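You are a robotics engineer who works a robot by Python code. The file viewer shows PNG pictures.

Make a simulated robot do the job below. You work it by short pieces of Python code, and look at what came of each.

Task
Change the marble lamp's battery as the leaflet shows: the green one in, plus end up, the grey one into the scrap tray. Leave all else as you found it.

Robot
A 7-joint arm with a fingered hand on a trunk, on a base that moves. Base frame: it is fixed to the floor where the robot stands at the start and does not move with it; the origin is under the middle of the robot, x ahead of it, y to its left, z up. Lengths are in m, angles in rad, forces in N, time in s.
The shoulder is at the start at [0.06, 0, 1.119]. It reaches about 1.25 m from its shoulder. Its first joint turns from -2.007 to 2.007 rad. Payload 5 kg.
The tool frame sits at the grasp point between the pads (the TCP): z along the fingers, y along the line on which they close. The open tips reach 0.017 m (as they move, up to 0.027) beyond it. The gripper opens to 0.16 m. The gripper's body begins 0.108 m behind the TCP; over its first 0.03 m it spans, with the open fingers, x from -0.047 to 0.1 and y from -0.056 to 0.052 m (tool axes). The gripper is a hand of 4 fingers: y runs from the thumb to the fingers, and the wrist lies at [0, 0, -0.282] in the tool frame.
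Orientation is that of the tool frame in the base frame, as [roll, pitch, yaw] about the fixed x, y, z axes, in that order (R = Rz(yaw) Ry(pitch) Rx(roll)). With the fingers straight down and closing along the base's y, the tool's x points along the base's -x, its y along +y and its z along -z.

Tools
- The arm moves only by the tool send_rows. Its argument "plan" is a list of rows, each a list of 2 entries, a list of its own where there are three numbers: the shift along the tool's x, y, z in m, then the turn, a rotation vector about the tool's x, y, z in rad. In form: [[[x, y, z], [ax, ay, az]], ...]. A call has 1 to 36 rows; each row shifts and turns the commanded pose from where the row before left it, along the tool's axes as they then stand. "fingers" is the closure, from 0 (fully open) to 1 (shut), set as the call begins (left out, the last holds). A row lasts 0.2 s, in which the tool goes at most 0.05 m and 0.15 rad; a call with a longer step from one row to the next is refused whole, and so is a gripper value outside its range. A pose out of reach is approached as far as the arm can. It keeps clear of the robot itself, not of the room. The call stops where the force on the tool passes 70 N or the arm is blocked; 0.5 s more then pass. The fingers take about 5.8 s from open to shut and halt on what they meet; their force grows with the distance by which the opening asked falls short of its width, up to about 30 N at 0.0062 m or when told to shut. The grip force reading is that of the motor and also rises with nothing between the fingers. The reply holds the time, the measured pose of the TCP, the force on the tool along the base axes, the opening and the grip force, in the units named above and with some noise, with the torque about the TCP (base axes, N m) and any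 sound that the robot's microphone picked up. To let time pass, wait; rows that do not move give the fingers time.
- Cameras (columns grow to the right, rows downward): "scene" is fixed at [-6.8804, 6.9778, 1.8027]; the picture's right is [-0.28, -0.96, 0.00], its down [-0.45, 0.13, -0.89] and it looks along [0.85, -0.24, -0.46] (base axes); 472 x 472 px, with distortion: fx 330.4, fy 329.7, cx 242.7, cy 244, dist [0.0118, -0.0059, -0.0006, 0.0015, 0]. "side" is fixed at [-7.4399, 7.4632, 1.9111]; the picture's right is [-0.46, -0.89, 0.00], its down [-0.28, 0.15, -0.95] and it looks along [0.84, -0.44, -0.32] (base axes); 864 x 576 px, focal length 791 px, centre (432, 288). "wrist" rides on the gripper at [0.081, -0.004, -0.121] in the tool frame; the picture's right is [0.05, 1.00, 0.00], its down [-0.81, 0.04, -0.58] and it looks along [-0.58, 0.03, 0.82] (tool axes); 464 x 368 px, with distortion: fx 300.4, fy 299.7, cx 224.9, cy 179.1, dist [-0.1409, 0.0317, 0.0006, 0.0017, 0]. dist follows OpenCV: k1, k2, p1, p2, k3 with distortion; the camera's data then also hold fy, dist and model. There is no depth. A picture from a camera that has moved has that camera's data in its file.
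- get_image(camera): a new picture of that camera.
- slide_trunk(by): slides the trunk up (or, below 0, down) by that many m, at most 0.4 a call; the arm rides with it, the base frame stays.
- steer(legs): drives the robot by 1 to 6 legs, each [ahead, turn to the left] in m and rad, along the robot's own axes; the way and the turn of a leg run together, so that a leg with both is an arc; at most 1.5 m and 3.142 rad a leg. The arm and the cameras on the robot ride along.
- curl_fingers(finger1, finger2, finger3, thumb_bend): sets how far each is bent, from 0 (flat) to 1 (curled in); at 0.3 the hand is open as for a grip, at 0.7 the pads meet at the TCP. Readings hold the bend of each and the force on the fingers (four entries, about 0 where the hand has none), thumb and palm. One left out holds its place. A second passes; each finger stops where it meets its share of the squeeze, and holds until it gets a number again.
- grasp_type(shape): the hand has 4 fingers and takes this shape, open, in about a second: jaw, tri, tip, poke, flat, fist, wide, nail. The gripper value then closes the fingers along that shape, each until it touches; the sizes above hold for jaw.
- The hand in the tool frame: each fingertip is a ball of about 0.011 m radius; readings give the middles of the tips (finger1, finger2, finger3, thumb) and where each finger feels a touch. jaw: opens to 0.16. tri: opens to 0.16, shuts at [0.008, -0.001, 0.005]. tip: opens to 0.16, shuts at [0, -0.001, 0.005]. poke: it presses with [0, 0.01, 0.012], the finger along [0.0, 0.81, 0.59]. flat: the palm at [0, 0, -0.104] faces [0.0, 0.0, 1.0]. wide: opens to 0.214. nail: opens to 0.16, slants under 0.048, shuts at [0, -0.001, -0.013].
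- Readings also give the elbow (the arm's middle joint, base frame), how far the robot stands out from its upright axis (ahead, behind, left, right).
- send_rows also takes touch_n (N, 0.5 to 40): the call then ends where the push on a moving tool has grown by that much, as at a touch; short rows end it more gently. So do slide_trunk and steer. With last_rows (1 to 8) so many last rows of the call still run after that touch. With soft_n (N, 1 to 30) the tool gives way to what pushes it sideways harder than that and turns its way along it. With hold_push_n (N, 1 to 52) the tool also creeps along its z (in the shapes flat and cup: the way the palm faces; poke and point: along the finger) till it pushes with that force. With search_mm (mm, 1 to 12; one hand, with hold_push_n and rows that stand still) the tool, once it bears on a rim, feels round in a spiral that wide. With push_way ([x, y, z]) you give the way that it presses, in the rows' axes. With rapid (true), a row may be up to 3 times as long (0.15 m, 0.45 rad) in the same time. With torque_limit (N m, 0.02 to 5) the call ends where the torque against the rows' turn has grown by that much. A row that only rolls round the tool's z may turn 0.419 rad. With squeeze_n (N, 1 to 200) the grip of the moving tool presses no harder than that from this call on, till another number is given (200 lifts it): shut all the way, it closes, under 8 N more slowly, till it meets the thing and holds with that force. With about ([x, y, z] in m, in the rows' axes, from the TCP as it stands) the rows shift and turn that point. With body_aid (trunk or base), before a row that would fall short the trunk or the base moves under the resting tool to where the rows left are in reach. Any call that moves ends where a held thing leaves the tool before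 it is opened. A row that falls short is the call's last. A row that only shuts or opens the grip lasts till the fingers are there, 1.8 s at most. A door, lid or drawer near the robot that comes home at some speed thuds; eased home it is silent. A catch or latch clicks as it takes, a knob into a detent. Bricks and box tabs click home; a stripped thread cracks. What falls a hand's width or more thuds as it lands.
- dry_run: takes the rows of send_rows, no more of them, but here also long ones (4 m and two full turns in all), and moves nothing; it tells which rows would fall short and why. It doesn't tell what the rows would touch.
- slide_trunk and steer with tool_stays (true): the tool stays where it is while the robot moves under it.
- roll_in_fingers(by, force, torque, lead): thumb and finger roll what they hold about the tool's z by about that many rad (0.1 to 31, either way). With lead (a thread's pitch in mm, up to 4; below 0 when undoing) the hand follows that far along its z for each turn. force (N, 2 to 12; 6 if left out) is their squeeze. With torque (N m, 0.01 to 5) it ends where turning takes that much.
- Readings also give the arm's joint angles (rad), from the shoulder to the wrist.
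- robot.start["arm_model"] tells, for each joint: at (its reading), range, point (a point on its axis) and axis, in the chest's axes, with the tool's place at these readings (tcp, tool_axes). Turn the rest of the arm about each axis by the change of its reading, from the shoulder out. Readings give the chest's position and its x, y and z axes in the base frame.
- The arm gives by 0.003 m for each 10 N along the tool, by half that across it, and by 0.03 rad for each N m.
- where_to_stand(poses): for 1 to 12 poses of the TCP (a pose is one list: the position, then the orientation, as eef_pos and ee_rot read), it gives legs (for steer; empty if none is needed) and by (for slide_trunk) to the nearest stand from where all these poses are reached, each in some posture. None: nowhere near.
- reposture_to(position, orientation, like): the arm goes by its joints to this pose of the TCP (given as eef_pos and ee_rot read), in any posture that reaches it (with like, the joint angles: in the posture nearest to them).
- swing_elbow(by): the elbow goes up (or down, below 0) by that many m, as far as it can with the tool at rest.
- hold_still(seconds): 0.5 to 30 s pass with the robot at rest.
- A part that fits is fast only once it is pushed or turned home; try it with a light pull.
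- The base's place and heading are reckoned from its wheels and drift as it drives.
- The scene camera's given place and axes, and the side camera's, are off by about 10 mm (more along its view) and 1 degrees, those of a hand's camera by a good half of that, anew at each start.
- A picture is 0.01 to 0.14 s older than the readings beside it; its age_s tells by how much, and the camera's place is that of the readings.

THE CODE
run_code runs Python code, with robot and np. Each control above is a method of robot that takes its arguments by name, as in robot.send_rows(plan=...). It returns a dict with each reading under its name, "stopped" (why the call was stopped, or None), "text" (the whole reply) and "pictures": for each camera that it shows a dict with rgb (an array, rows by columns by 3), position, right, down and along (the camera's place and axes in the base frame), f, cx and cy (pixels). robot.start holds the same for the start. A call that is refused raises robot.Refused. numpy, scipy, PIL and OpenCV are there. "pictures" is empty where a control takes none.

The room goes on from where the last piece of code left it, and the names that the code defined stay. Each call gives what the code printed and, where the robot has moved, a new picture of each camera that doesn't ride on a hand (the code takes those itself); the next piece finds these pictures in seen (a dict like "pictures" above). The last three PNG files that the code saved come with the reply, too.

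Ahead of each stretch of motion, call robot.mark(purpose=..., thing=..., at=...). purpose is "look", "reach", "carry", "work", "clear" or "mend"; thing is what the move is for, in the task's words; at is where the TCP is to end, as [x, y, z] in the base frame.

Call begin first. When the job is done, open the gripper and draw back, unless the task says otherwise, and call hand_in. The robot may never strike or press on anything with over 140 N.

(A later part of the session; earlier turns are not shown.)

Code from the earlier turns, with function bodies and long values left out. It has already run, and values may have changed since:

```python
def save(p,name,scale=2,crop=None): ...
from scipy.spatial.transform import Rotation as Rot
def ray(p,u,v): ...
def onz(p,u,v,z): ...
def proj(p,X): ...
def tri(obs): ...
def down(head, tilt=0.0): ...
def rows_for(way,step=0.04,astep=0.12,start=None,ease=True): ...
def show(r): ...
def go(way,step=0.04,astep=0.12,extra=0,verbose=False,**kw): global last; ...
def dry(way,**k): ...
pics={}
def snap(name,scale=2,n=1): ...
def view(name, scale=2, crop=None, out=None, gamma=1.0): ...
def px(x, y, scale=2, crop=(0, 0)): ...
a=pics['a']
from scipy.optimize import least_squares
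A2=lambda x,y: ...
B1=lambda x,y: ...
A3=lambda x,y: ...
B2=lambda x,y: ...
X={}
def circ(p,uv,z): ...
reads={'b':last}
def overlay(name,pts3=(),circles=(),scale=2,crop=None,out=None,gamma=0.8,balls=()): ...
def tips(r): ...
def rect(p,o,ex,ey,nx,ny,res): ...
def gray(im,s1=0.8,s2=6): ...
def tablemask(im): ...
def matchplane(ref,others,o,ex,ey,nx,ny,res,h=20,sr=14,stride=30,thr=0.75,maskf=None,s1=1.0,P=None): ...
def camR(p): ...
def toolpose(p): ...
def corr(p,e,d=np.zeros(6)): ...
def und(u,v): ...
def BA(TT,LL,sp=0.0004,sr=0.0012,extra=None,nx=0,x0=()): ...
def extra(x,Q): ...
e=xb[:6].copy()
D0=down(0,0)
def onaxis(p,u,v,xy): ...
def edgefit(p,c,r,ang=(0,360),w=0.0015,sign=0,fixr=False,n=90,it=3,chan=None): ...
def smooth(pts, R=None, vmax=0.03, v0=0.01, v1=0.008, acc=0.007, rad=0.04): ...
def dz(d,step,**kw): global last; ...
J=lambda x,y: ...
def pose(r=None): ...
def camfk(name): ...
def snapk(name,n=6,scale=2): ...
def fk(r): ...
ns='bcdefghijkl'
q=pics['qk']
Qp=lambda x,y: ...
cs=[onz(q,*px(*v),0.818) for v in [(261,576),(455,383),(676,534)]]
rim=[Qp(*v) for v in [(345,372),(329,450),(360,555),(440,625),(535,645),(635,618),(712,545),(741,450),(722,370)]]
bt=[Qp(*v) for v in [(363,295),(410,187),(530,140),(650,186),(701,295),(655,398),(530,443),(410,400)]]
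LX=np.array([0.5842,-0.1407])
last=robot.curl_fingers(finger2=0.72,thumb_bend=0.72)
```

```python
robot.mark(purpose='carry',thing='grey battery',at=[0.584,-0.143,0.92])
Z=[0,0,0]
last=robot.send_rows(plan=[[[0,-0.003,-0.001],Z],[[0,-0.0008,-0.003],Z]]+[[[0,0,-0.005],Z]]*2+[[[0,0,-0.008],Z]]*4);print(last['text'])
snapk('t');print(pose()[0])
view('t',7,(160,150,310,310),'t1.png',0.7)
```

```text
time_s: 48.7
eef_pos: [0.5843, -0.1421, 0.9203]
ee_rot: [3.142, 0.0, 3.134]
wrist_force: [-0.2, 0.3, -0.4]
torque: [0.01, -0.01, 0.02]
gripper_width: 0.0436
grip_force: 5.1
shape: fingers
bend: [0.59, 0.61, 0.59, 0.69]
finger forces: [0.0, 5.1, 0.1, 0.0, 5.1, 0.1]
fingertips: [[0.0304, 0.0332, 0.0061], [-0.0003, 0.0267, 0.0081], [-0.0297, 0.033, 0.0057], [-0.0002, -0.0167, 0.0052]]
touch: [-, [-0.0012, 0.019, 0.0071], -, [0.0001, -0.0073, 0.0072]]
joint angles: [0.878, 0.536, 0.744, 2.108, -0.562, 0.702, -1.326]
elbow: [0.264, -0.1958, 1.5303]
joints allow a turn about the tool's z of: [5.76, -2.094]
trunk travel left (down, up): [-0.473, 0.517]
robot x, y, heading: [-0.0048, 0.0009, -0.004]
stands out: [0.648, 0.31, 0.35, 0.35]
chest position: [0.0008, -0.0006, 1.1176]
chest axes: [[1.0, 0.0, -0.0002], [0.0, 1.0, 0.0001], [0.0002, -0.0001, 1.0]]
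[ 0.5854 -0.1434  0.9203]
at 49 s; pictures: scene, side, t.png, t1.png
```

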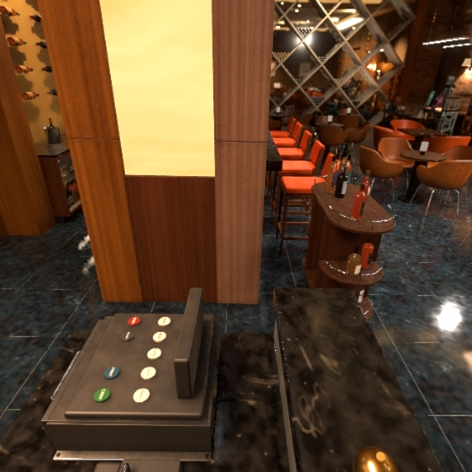

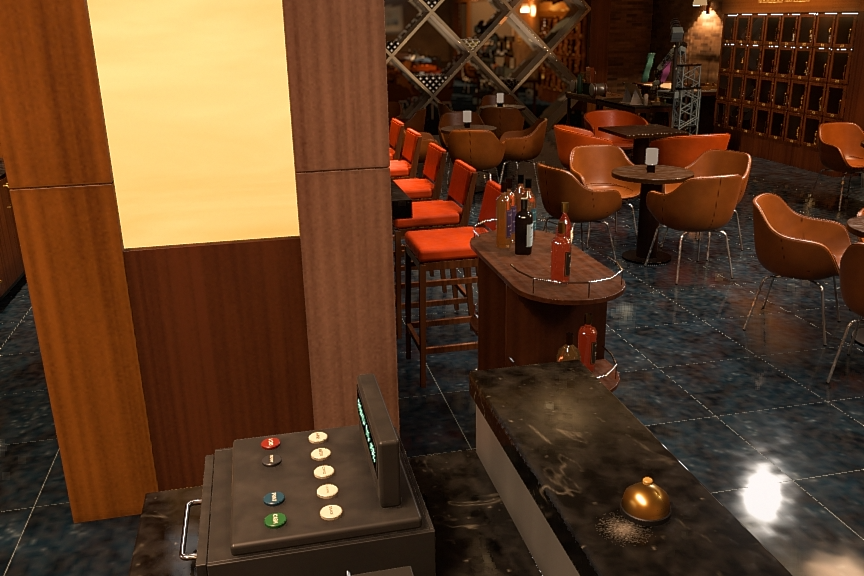

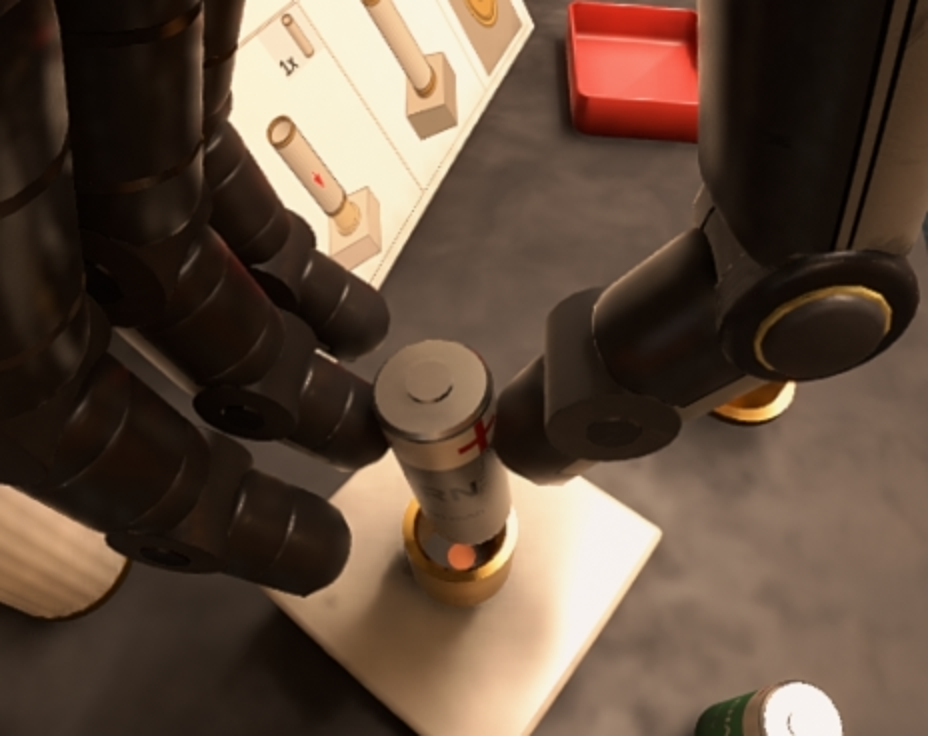

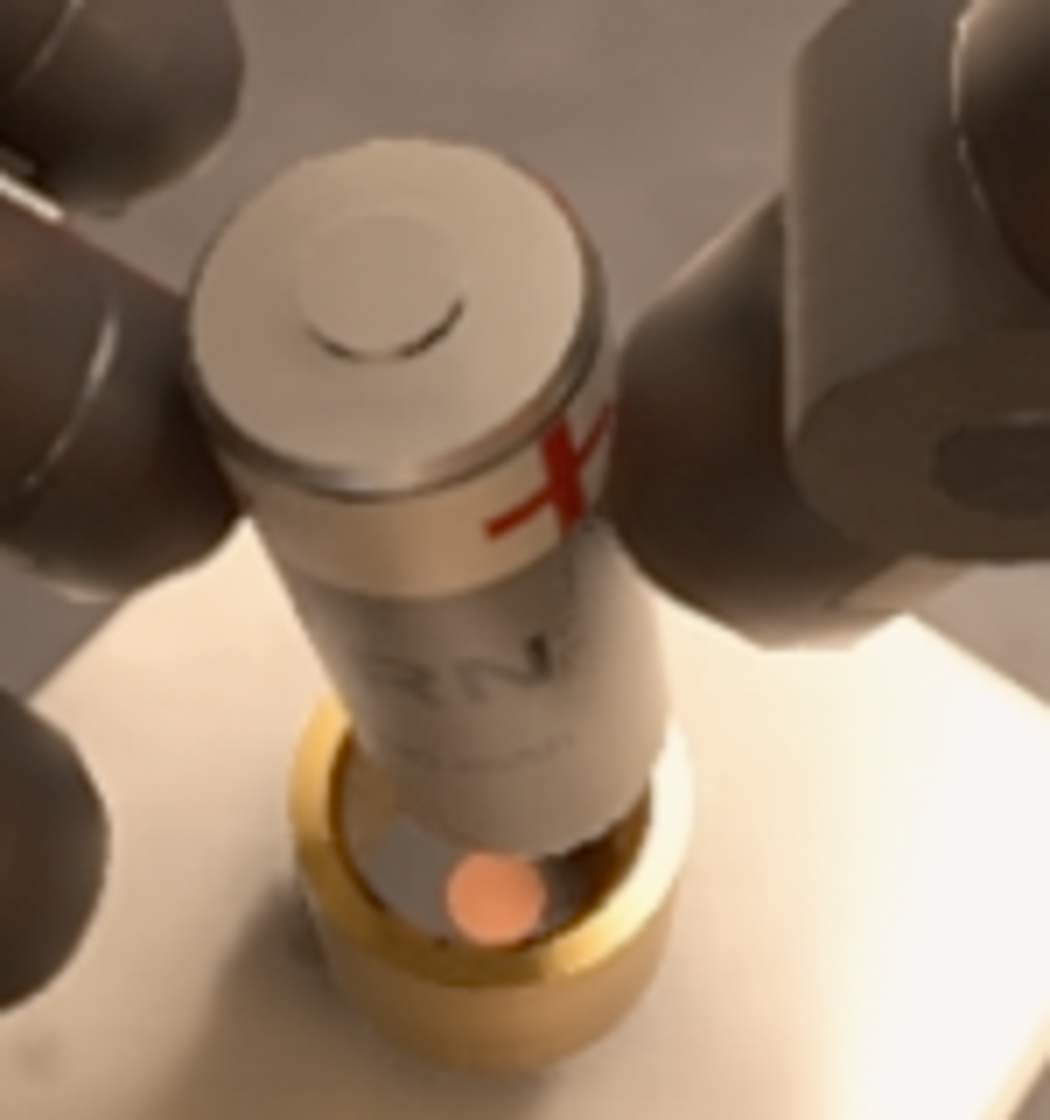

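```python
def cylfit(p,top0,topuv,botuv,sideuv,r=0.013,rt=0.0122,Lb=0.0635):
    def f(x):
        T=x[:3];ax=np.array([x[3],x[4],1.]);ax/=np.linalg.norm(ax);out=[]
        for uvs,C,rr in ((topuv,T,rt),(botuv,T-Lb*ax,r)):
            for u,v in uvs:
                o,d=ray(p,u,v);P=o+d*np.dot(C-o,ax)/np.dot(d,ax);out.append(np.linalg.norm(P-C)-rr)
        for u,v in sideuv:
            o,d=ray(p,u,v);n=np.cross(d,ax);out.append(abs(np.dot(T-o,n))/np.linalg.norm(n)-r)
        return np.r_[out,(x[2]-top0[2])*0.15]
    s_=least_squares(f,[*top0,0,0],x_scale=[.001]*3+[.02]*2);x=s_.x;ax=np.array([x[3],x[4],1.]);ax/=np.linalg.norm(ax)
    return x[:3],ax,np.std(s_.fun)
Tp=lambda l:[px(x,y,7,(160,150)) for x,y in l]
T,ax,er=cylfit(pics['tk'],[0.585,-0.137,0.9275],Tp([(193,325),(240,205),(330,148),(410,138),(520,175),(583,290),(540,395),(455,450),(360,467),(250,425)]),Tp([(390,790),(450,840),(520,857),(595,840),(655,765)]),Tp([(255,525),(310,635),(350,710),(662,620),(670,700)]))
p,R=pose();print(T,ax,er,'tool',R.inv().apply(T-p),R.inv().apply(ax))
print('socket',circ(pics['tk'],Tp([(325,700),(289,800),(320,895),(400,965),(490,986),(590,960),(665,885),(692,790)]),0.848))
print([onz(pics['tk'],*px(663,533),0.818),onz(pics['qk'],*px(676,534),0.818)])
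axt=R.inv().apply(ax);bott=R.inv().apply(T-0.0635*ax-p)
def upright(axt,Rg=None):
    Rg=Rg or D0;v=Rg.apply(axt);c_=np.cross(v,[0,0,1]);return Rot.from_rotvec(c_/np.linalg.norm(c_)*np.arcsin(np.linalg.norm(c_)))*Rg
RT=upright(axt);tc=np.mean([X[k] for k in ('t1','t2','t3','t4')],0);print(tc,bott,(RT*D0.inv()).as_rotvec())
tgt=np.array([0.98,-0.265,0.784])-RT.apply(bott);print(tgt)
way=smooth([[p[0],p[1],0.955],[*tgt[:2],0.935],[*tgt[:2],tgt[2]+0.012]],R=RT,vmax=0.04,v0=0.008,acc=0.006,rad=[0.03,0.05])
print(len(way));dry(way,step=0.05)
```

```text
[ 0.5863 -0.1354  0.9279] [0.0003 0.1216 0.9926] 0.00023809052826390925 tool [-0.0008  0.0079 -0.0076] [ 0.0006  0.1239 -0.9923]
socket (array([ 0.5856, -0.1404,  0.0184]), np.float64(0.0001447508245361768))
[array([ 0.5967, -0.2161,  0.818 ]), array([ 0.596 , -0.2167,  0.818 ])]
[ 0.9991 -0.2627  0.8145] [-0.0009  0.0001  0.0554] [0.1243 0.0006 0.    ]
[ 0.9792 -0.2719  0.839 ]
18
would fall short: row 15 (row 15: the arm is stretched; short by 0.016 m and 0.0 rad; no clear posture reaches the last pose from here; it does with the base 0.1 m ahead and 0.0 to the left; it does with the tool turned by [0.0, -0.524, -0.07] rad about the base axes; with body_aid the robot looks for a place from which the rows are in reach)
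fingertips at the last pose, as now bent (base frame): [[0.948, -0.238, 0.849], [0.978, -0.244, 0.846], [1.008, -0.238, 0.849], [0.978, -0.288, 0.844]]
at 49 s; pictures: scene, side
```

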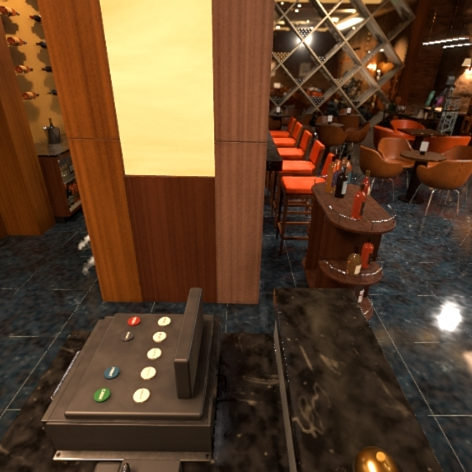

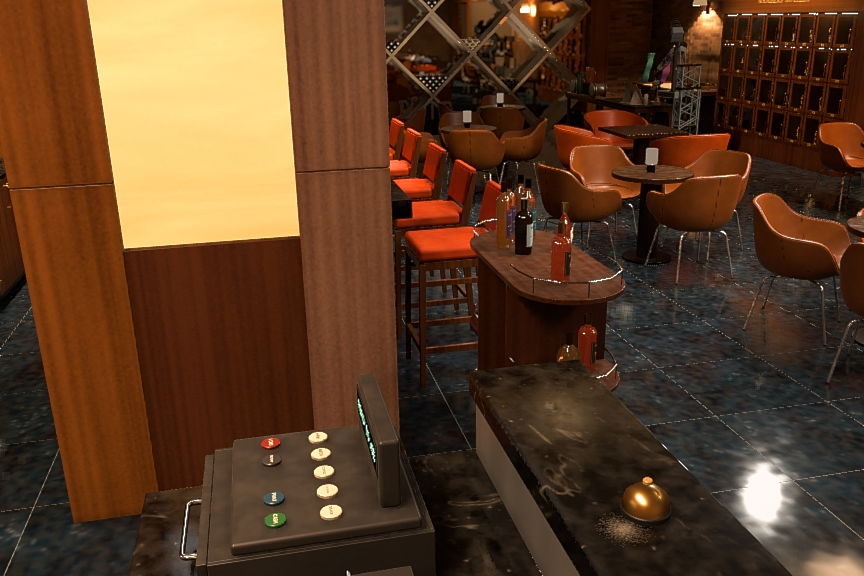

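```python
print(tri([(pics['nk'],*px(327,62)),(pics['qk'],*px(586,93)),(pics['bk'],*B2(622,386)[1:]),(corr(a,e),*A3(695,228)[1:])]))
print(tri([(pics['nk'],*px(559,68)),(pics['qk'],*px(749,104)),(pics['bk'],*B2(960,411)[1:]),(corr(a,e),*A3(868,382)[1:])]))
tgt=np.array([0.952,-0.252,0.784])-RT.apply(bott);print(tgt)
way=smooth([[p[0],p[1],0.955],[0.76,-0.19,0.95],[*tgt[:2],0.905],[*tgt[:2],tgt[2]+0.012]],R=RT,vmax=0.038,v0=0.008,v1=0.006,acc=0.005,rad=[0.03,0.06,0.03])
print(len(way));dry(way+[(tgt-[0,0,0.006],RT)],step=0.05)
print(np.array([w_[0] for w_ in way]))
```

```text
(array([ 0.921 , -0.204 ,  0.8107]), [0.0027380720658488366, 0.0016101640212306577, 0.0006953336688039275, 0.0016505039816122288])
(array([ 0.9155, -0.3204,  0.8138]), [0.002143782163071075, 0.0008951483970793232, 0.0006819857417981953, 0.0021939957877884393])
[ 0.9512 -0.2589  0.839 ]
18
every row is in reach
fingertips at the last pose, as now bent (base frame): [[0.92, -0.225, 0.831], [0.95, -0.231, 0.828], [0.98, -0.225, 0.831], [0.95, -0.275, 0.826]]
[[ 0.5855 -0.1434  0.9283]
 [ 0.5883 -0.1441  0.9408]
 [ 0.6008 -0.1475  0.9523]
 [ 0.6227 -0.1533  0.9539]
 [ 0.6495 -0.1605  0.9532]
 [ 0.6812 -0.1689  0.9523]
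 [ 0.7176 -0.1788  0.951 ]
 [ 0.7537 -0.1894  0.9479]
 [ 0.7892 -0.2008  0.9425]
 [ 0.8241 -0.2131  0.9349]
 [ 0.8588 -0.2256  0.9267]
 [ 0.8916 -0.2375  0.919 ]
 [ 0.9199 -0.2477  0.9124]
 [ 0.9418 -0.2555  0.902 ]
 [ 0.9505 -0.2587  0.8837]
 [ 0.9512 -0.2589  0.8679]
 [ 0.9512 -0.2589  0.8569]
 [ 0.9512 -0.2589  0.851 ]]
at 49 s; pictures: scene, side
```

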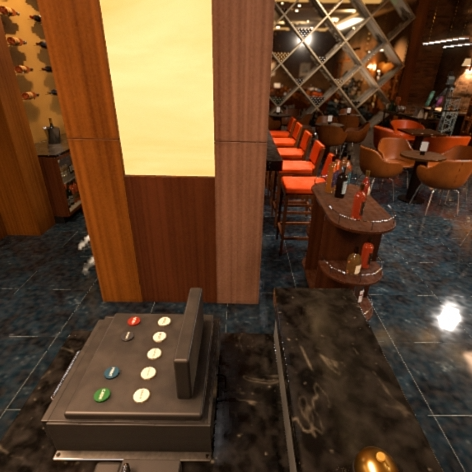

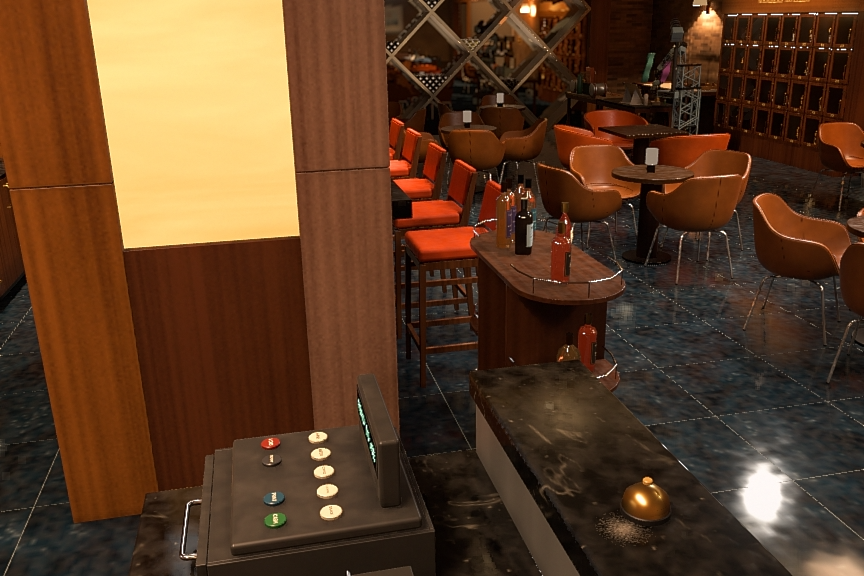

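```python
robot.mark(purpose='carry',thing='grey battery',at=tgt.tolist())
go(way,step=0.05,verbose=True)
snapk('u');print(pose()[0])
```

```text
time_s: 52.8
eef_pos: [0.9499, -0.2563, 0.8527]
ee_rot: [3.019, -0.003, 3.141]
wrist_force: [0.2, -0.1, -0.3]
torque: [-0.01, 0.0, 0.03]
gripper_width: 0.0436
grip_force: 5.4
shape: fingers
bend: [0.59, 0.61, 0.59, 0.69]
finger forces: [0.1, 5.3, 0.1, 0.1, 5.3, 0.0]
fingertips: [[0.0304, 0.0332, 0.0061], [-0.0002, 0.0264, 0.0087], [-0.0297, 0.033, 0.0057], [-0.0002, -0.0167, 0.0052]]
touch: [-, [-0.0004, 0.0191, 0.007], -, [0.0006, -0.0071, 0.0067]]
joint angles: [0.511, 1.309, 0.681, 0.653, -0.553, 1.335, -1.705]
elbow: [0.5015, -0.2155, 1.2158]
joints allow a turn about the tool's z of: [5.061, -1.396]
trunk travel left (down, up): [-0.473, 0.517]
robot x, y, heading: [-0.0048, 0.0009, -0.004]
stands out: [1.001, 0.31, 0.35, 0.35]
chest position: [-0.0006, 0.0002, 1.118]
chest axes: [[1.0, 0.0, -0.0002], [0.0, 1.0, 0.0], [0.0002, 0.0, 1.0]]
[ 0.949  -0.2561  0.8517]
at 53 s; pictures: scene, side, u.png
```

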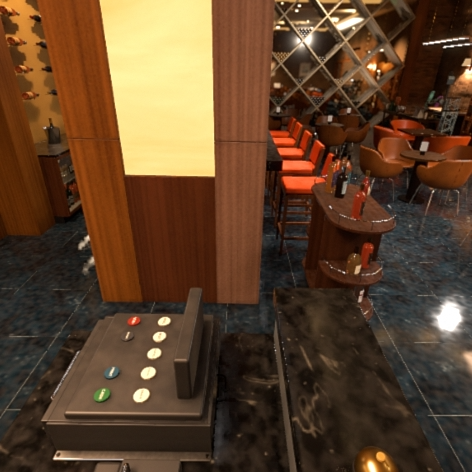

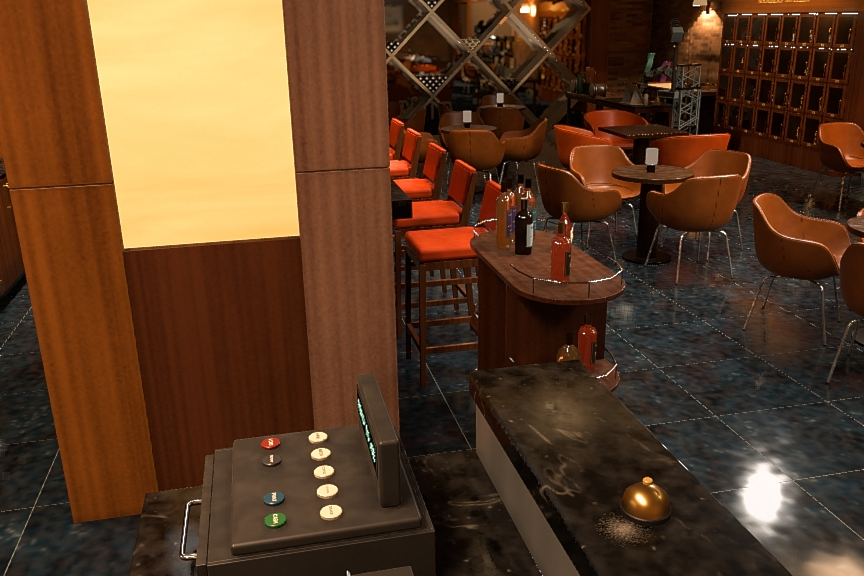

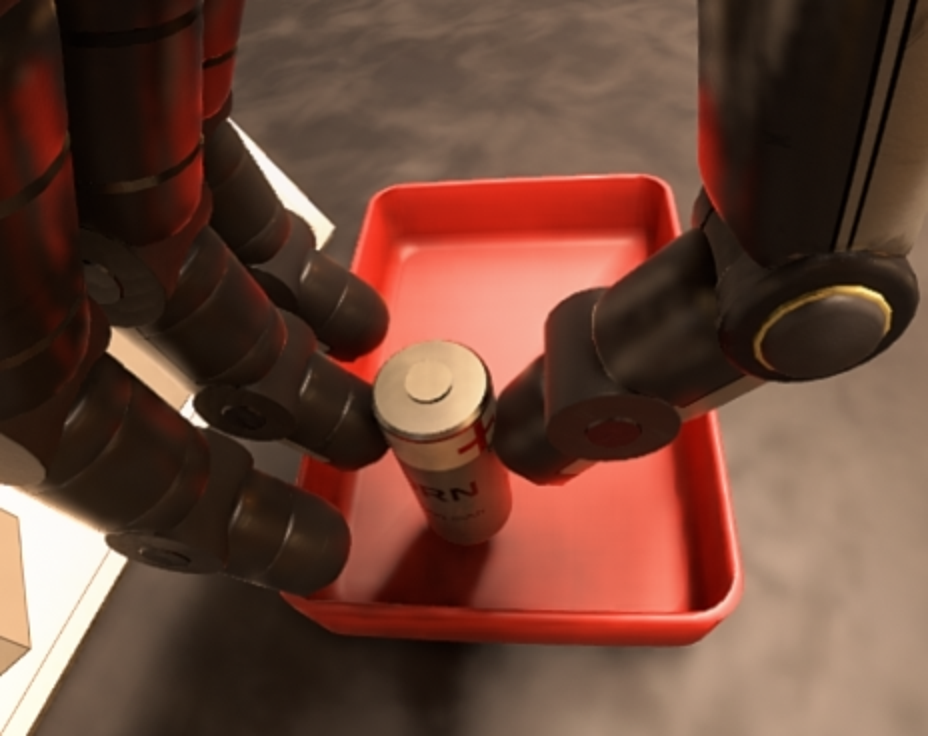

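```python
dz(-0.018,0.002,touch_n=1.8);print(pose()[0])
snapk('v')
if last['stopped'] and pose()[0][2]<0.843:
    robot.mark(purpose='clear',thing='grey battery',at=[0.945,-0.257,0.90])
    last=robot.curl_fingers(finger2=0.55,thumb_bend=0.58);show(last)
    snapk('w')
```

```text
{'stopped': "stopped in row 8: the force on the tool changed by as much as was asked; the commanded pose now lies on the row's line, as far along as the tool got", 'time_s': 55.0, 'eef_pos': [0.9503, -0.2579, 0.8373], 'ee_rot': [3.015, -0.001, 3.139], 'wrist_force': [-0.6, -1.0, -0.4], 'torque': [-0.01, 0.02, -0.01], 'gripper_width': 0.0432, 'grip_force': 5.5, 'finger forces': [0.0, 5.4, 0.0, 0.1, 5.7, 0.1], 'joint angles': [0.511, 1.325, 0.675, 0.649, -0.552, 1.321, -1.71]}
[ 0.949  -0.2585  0.8373]
{'stopped': None, 'time_s': 56.2, 'eef_pos': [0.9503, -0.2578, 0.8376], 'ee_rot': [3.015, -0.001, 3.139], 'wrist_force': [0.2, 0.3, 0.2], 'torque': [0.0, 0.0, -0.01], 'gripper_width': 0.058, 'grip_force': 0.0, 'finger forces': [0.0, 0.0, 0.0, 0.0, 0.1, 0.1], 'joint angles': [0.511, 1.325, 0.675, 0.649, -0.552, 1.321, -1.71]}
at 56 s; pictures: scene, side, v.png, w.png
```

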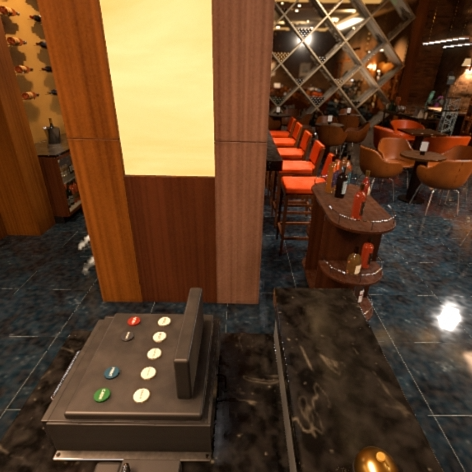

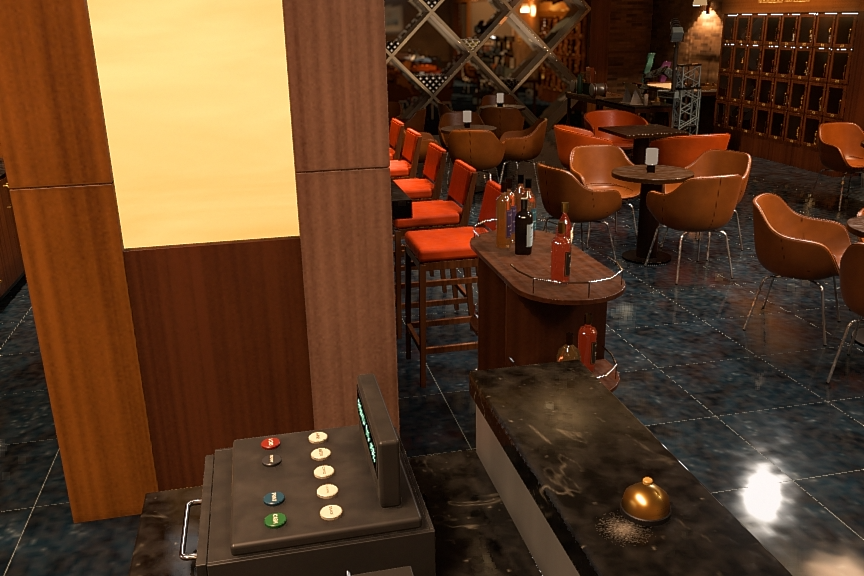

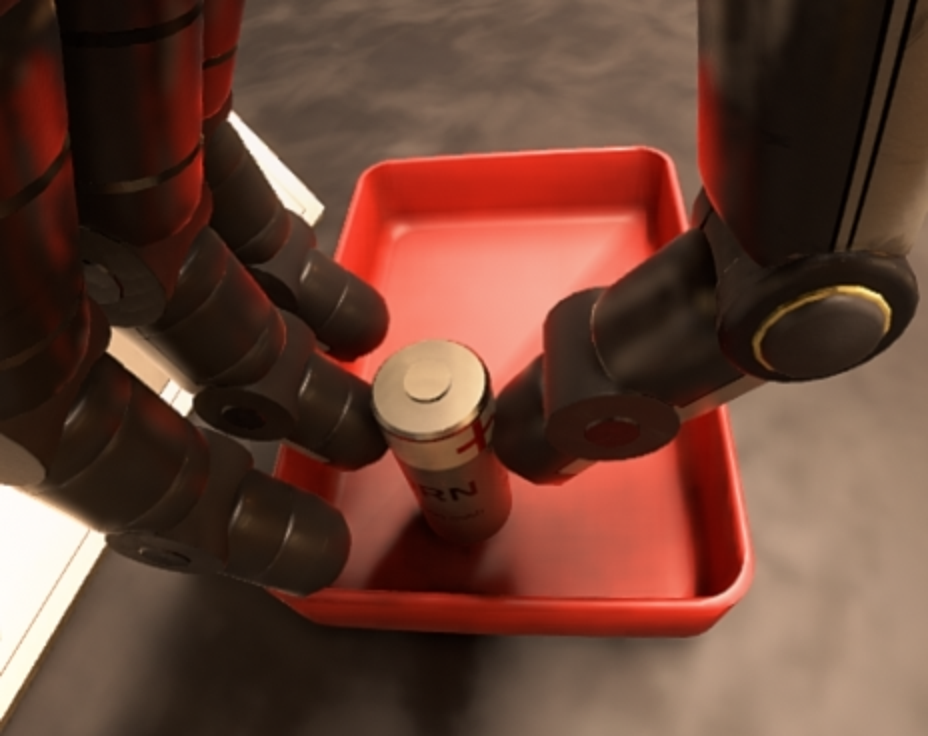

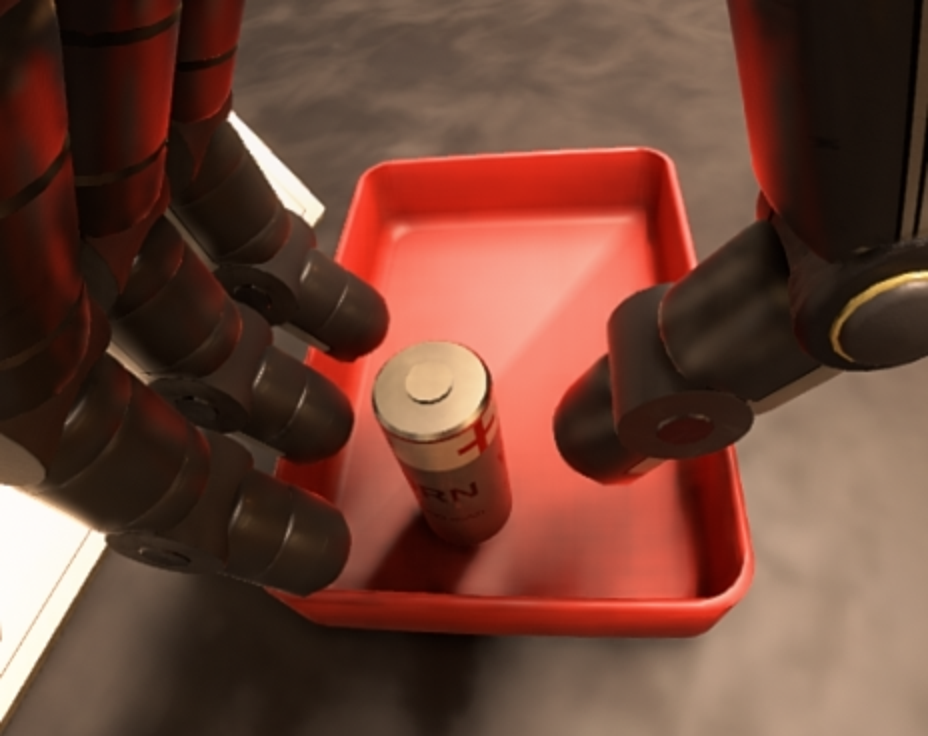

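```python
G=np.array([0.5265,-0.2452]);p=pose()[0]
w1=[([p[0]-0.001,p[1]+0.002,p[2]+0.008],RT),([p[0]-0.002,p[1]+0.003,p[2]+0.022],RT),([p[0]-0.004,p[1]+0.003,p[2]+0.042],RT)]
_pose=pose
pose=lambda r=None:(np.array(w1[-1][0]),RT)
w2=smooth([[p[0]-0.012,p[1],0.915],[0.78,-0.25,0.945],[*G,0.945],[*G,0.878]],vmax=0.042,v0=0.024,v1=0.008,acc=0.007,rad=[0.03,0.05,0.05])
pose=_pose
way=w1+w2;dry(way,step=0.05)
robot.mark(purpose='reach',thing='green battery',at=[*G,0.833])
go(way,step=0.05)
snapk('x');print(pose()[0])
view('x',7,(160,190,310,340),'x1.png',0.8)
```

```text
every row is in reach
fingertips at the last pose, as now bent (base frame): [[0.497, -0.212, 0.872], [0.527, -0.207, 0.871], [0.557, -0.212, 0.872], [0.527, -0.279, 0.874]]
{'stopped': None, 'time_s': 60.2, 'eef_pos': [0.5266, -0.2467, 0.8795], 'ee_rot': [3.14, 0.004, 3.139], 'wrist_force': [1.3, -0.8, 1.0], 'torque': [0.0, -0.01, 0.01], 'gripper_width': 0.0627, 'grip_force': 0.0, 'finger forces': [0.0, 0.0, 0.0, 0.0, 0.0, 0.0], 'joint angles': [1.038, 0.572, 0.661, 2.161, -0.623, 0.6, -1.494]}
[ 0.5263 -0.2466  0.8777]
at 60 s; pictures: scene, side, x.png, x1.png
```

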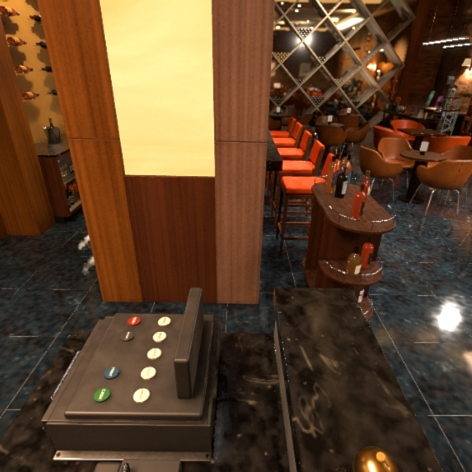

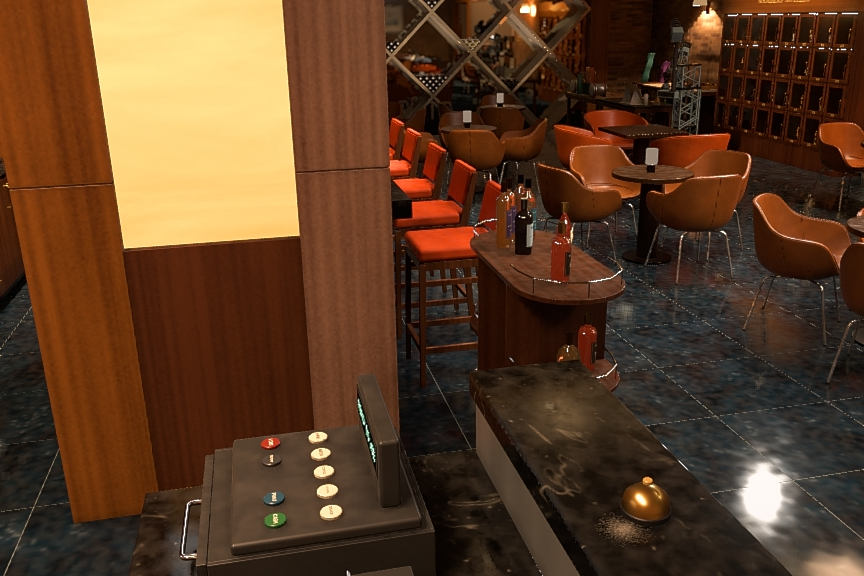

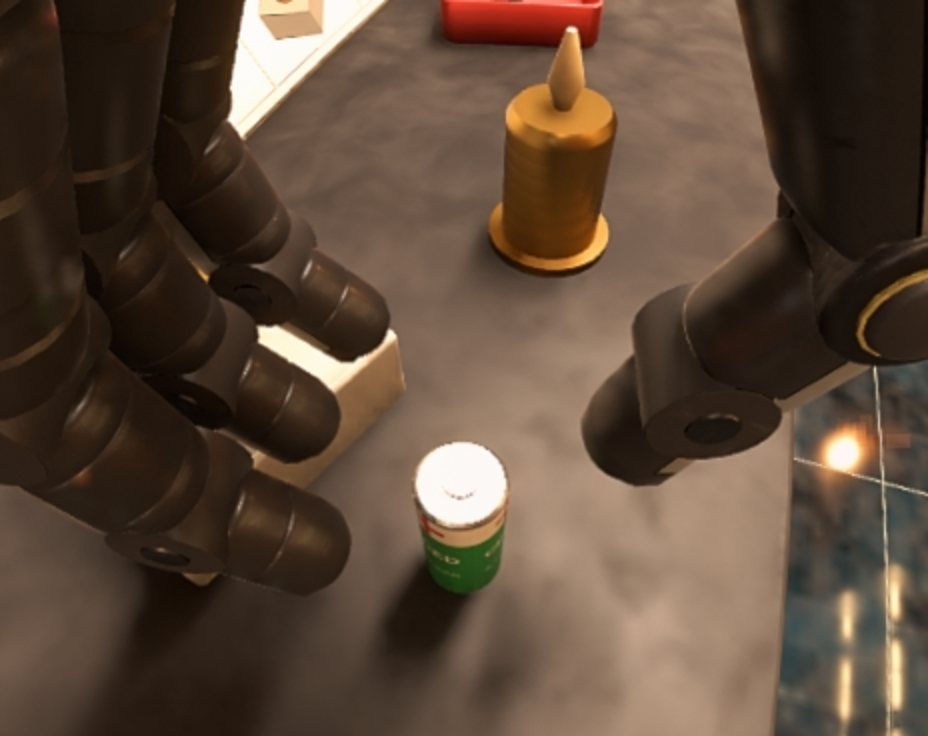

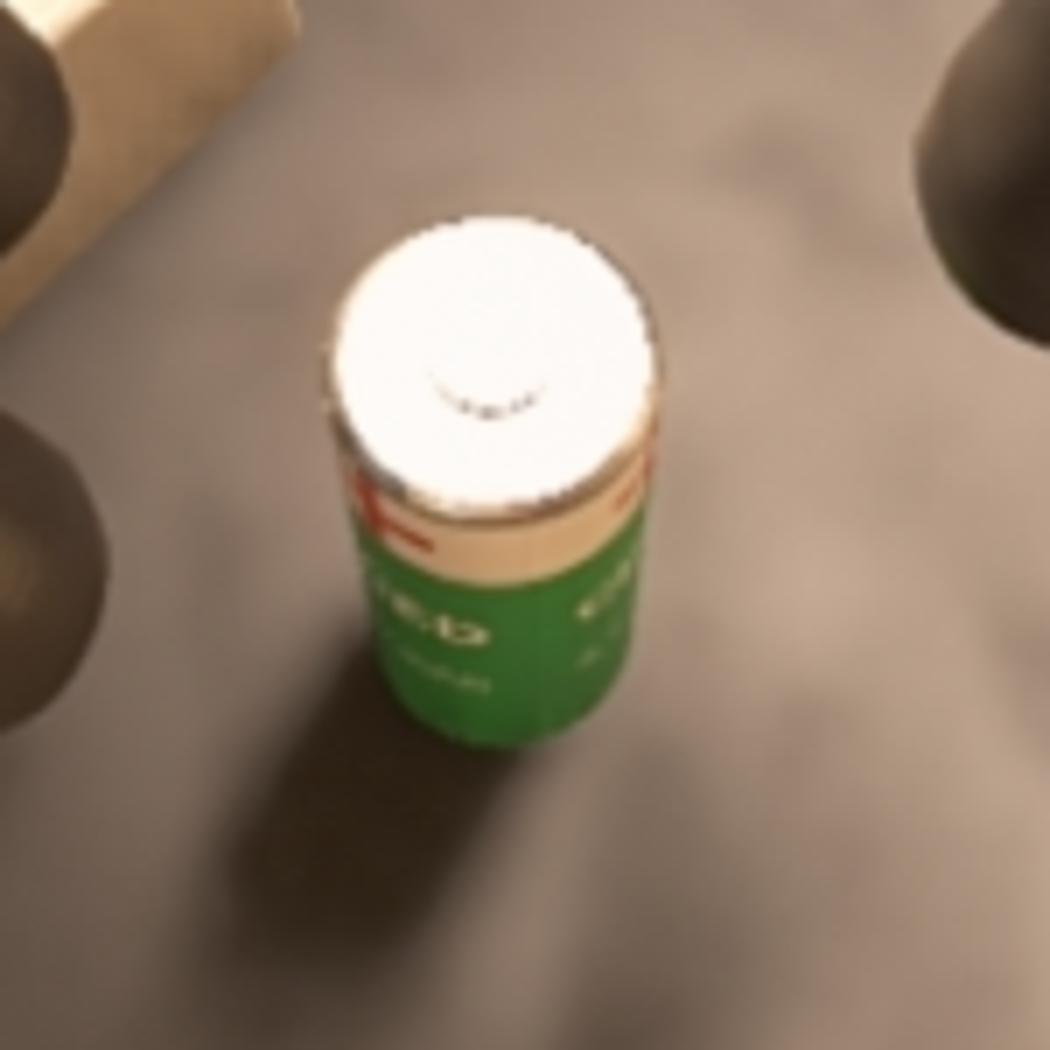

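```python
xk=pics['xk'];Xp=lambda l:[px(x,y,7,(160,190)) for x,y in l]
print(circ(xk,Xp([(382,660),(420,718),(500,747),(570,728),(622,672)]),0.78))
gt=edgefit(xk,[*G,0.843],0.0122,w=0.002,sign=-1);print(gt)
print('unit',edgefit(xk,[0.6995,-0.2794,0.785],0.031,ang=[(60,130),(230,300)],w=0.003,sign=-1),onaxis(xk,*px(572,29),[0.6995,-0.2794]))
G=gt[0][:2]
go(smooth([[*G,0.86],[*G,0.838]],vmax=0.01,v0=0.006,v1=0.005,acc=0.003),step=0.05,fingers=0.74,squeeze_n=12,verbose=True)
snapk('y');print(pose()[0])
for z in (0.842,0.843,0.844): print(edgefit(pics['yk'],[*G,z],0.0122,w=0.002,sign=-1))
```

```text
(array([ 0.5247, -0.2446,  0.0131]), np.float64(4.957090055130903e-05))
(array([ 0.5246, -0.2446,  0.843 ]), 0.01224, 0.00011, 90)
unit (array([ 0.6977, -0.2778,  0.785 ]), 0.03105, 0.00015, 175) [ 0.6996 -0.278   0.8865]
time_s: 61.9
eef_pos: [0.5257, -0.2428, 0.839]
ee_rot: [-3.136, 0.002, 3.139]
wrist_force: [-0.1, 0.7, -0.1]
torque: [-0.04, -0.04, -0.03]
gripper_width: 0.0421
grip_force: 0.1
shape: jaw
bend: [0.6, 0.6, 0.6, 0.59]
finger forces: [0.0, 0.1, 0.0, 0.0, 0.0, 0.1]
fingertips: [[0.0297, 0.0314, 0.0058], [0.0001, 0.0307, 0.0063], [-0.03, 0.0304, 0.0052], [0.0006, -0.0324, 0.0038]]
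joint angles: [0.963, 0.625, 0.578, 2.175, -0.7, 0.527, -1.421]
elbow: [0.2636, -0.2516, 1.5035]
joints allow a turn about the tool's z of: [6.109, -1.92]
trunk travel left (down, up): [-0.473, 0.517]
robot x, y, heading: [-0.0048, 0.0009, -0.004]
stands out: [0.585, 0.31, 0.35, 0.35]
chest position: [-0.0008, 0.0002, 1.118]
chest axes: [[1.0, 0.0, 0.0], [0.0, 1.0, 0.0], [0.0, 0.0, 1.0]]
[ 0.5244 -0.2426  0.8381]
(array([ 0.5258, -0.2439,  0.842 ]), 0.01234, 0.0001, 90)
(array([ 0.5252, -0.2439,  0.843 ]), 0.01223, 0.0001, 90)
(array([ 0.5245, -0.2439,  0.844 ]), 0.01212, 0.0001, 90)
at 62 s; pictures: scene, side, y.png
```

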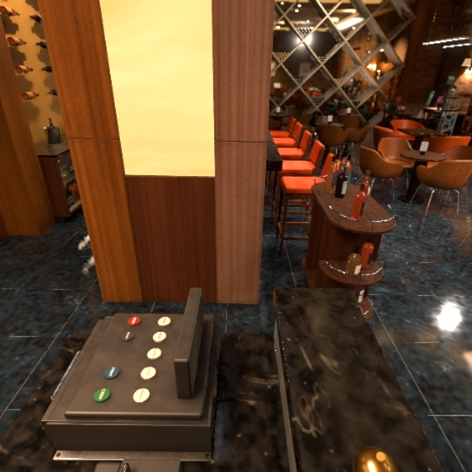

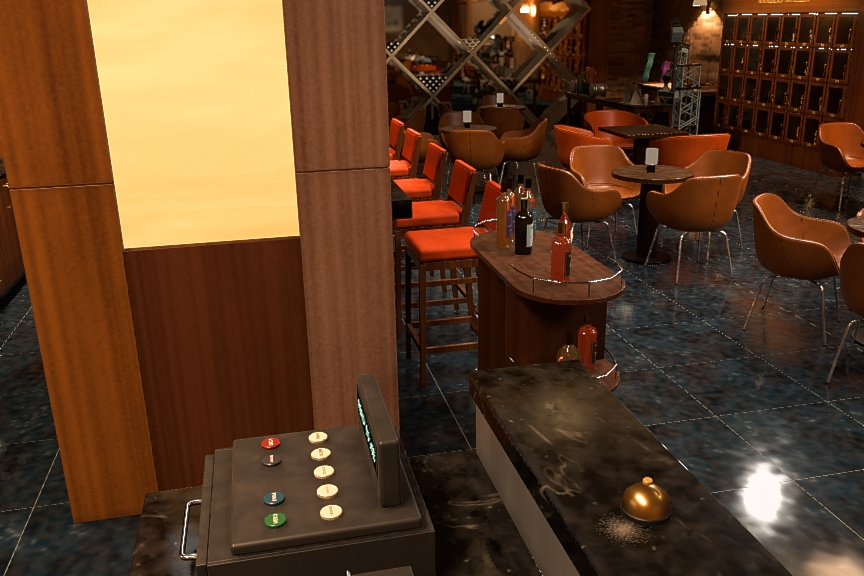

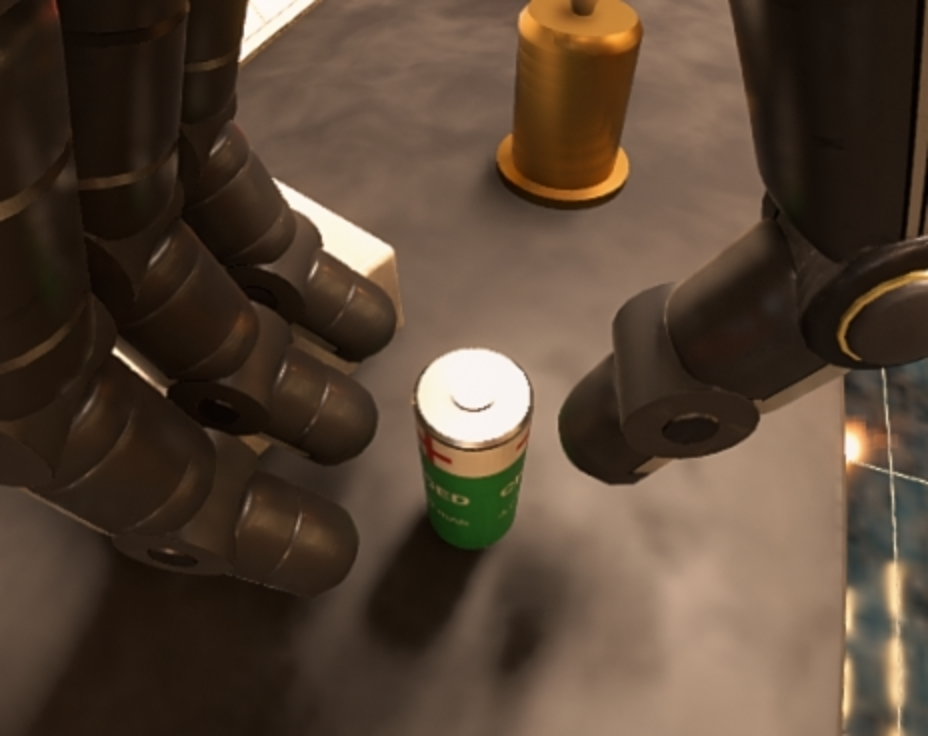

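```python
last=robot.send_rows(plan=[[[-0.0002,-0.0007,0.004],Z]]+[[Z,Z]]*5,fingers=0.86,squeeze_n=12);print(last['text'])
snapk('z');print(pose()[0])
```

```text
time_s: 63.5
eef_pos: [0.5262, -0.2434, 0.8349]
ee_rot: [-3.136, 0.002, 3.141]
wrist_force: [-0.1, 0.2, -0.6]
mean force: [-0.11, 0.08, 0.0]
torque: [0.06, -0.07, -0.03]
gripper_width: 0.0235
grip_force: 9.3
shape: jaw
bend: [0.68, 0.64, 0.67, 0.64]
finger forces: [0.0, 5.0, 0.0, 0.0, 4.9, 0.1]
fingertips: [[0.0298, 0.0156, 0.0054], [-0.0003, 0.0226, 0.0054], [-0.03, 0.0178, 0.0038], [-0.0002, -0.0207, 0.0021]]
touch: [-, [-0.0004, 0.0146, 0.0063], -, [0.0007, -0.0097, 0.0039]]
joint angles: [0.958, 0.634, 0.569, 2.171, -0.707, 0.522, -1.415]
elbow: [0.265, -0.2523, 1.4976]
joints allow a turn about the tool's z of: [6.109, -1.92]
trunk travel left (down, up): [-0.473, 0.517]
robot x, y, heading: [-0.0048, 0.0009, -0.004]
stands out: [0.586, 0.31, 0.35, 0.35]
chest position: [-0.0007, 0.0001, 1.1179]
chest axes: [[1.0, 0.0, -0.0001], [0.0, 1.0, 0.0001], [0.0001, -0.0001, 1.0]]
[ 0.525  -0.2447  0.8333]
at 63 s; pictures: scene, side, z.png
```

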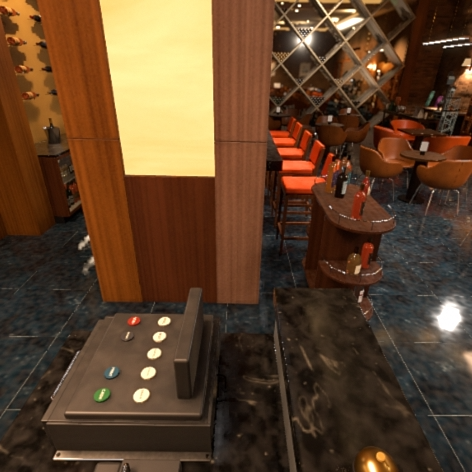

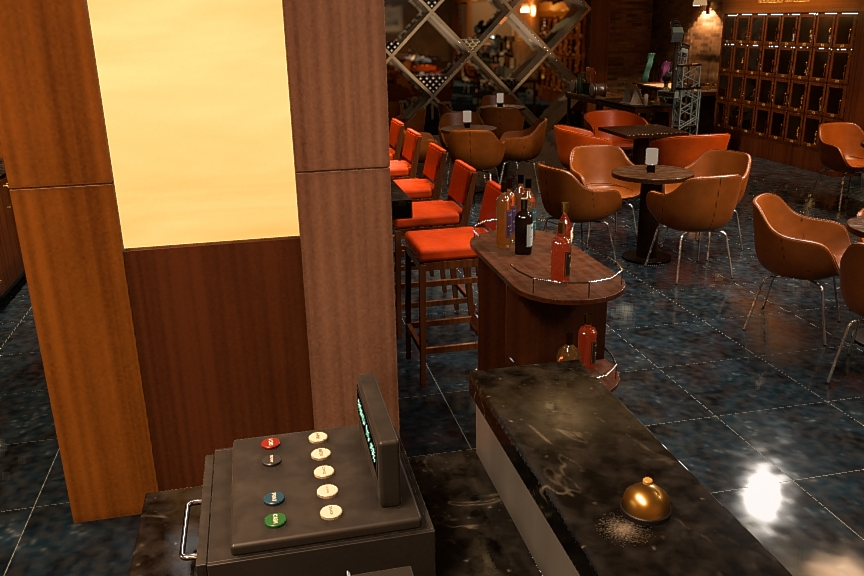

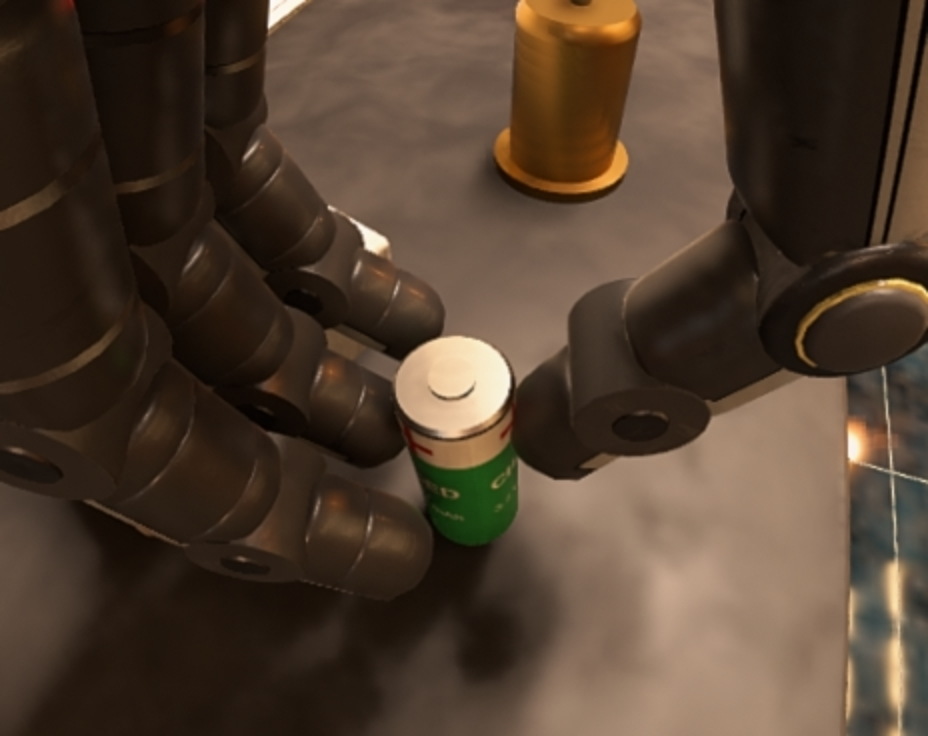

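```python
view('z',8,(170,155,290,285),'z1.png',0.7)
```

```text
at 63 s; pictures: z1.png
```

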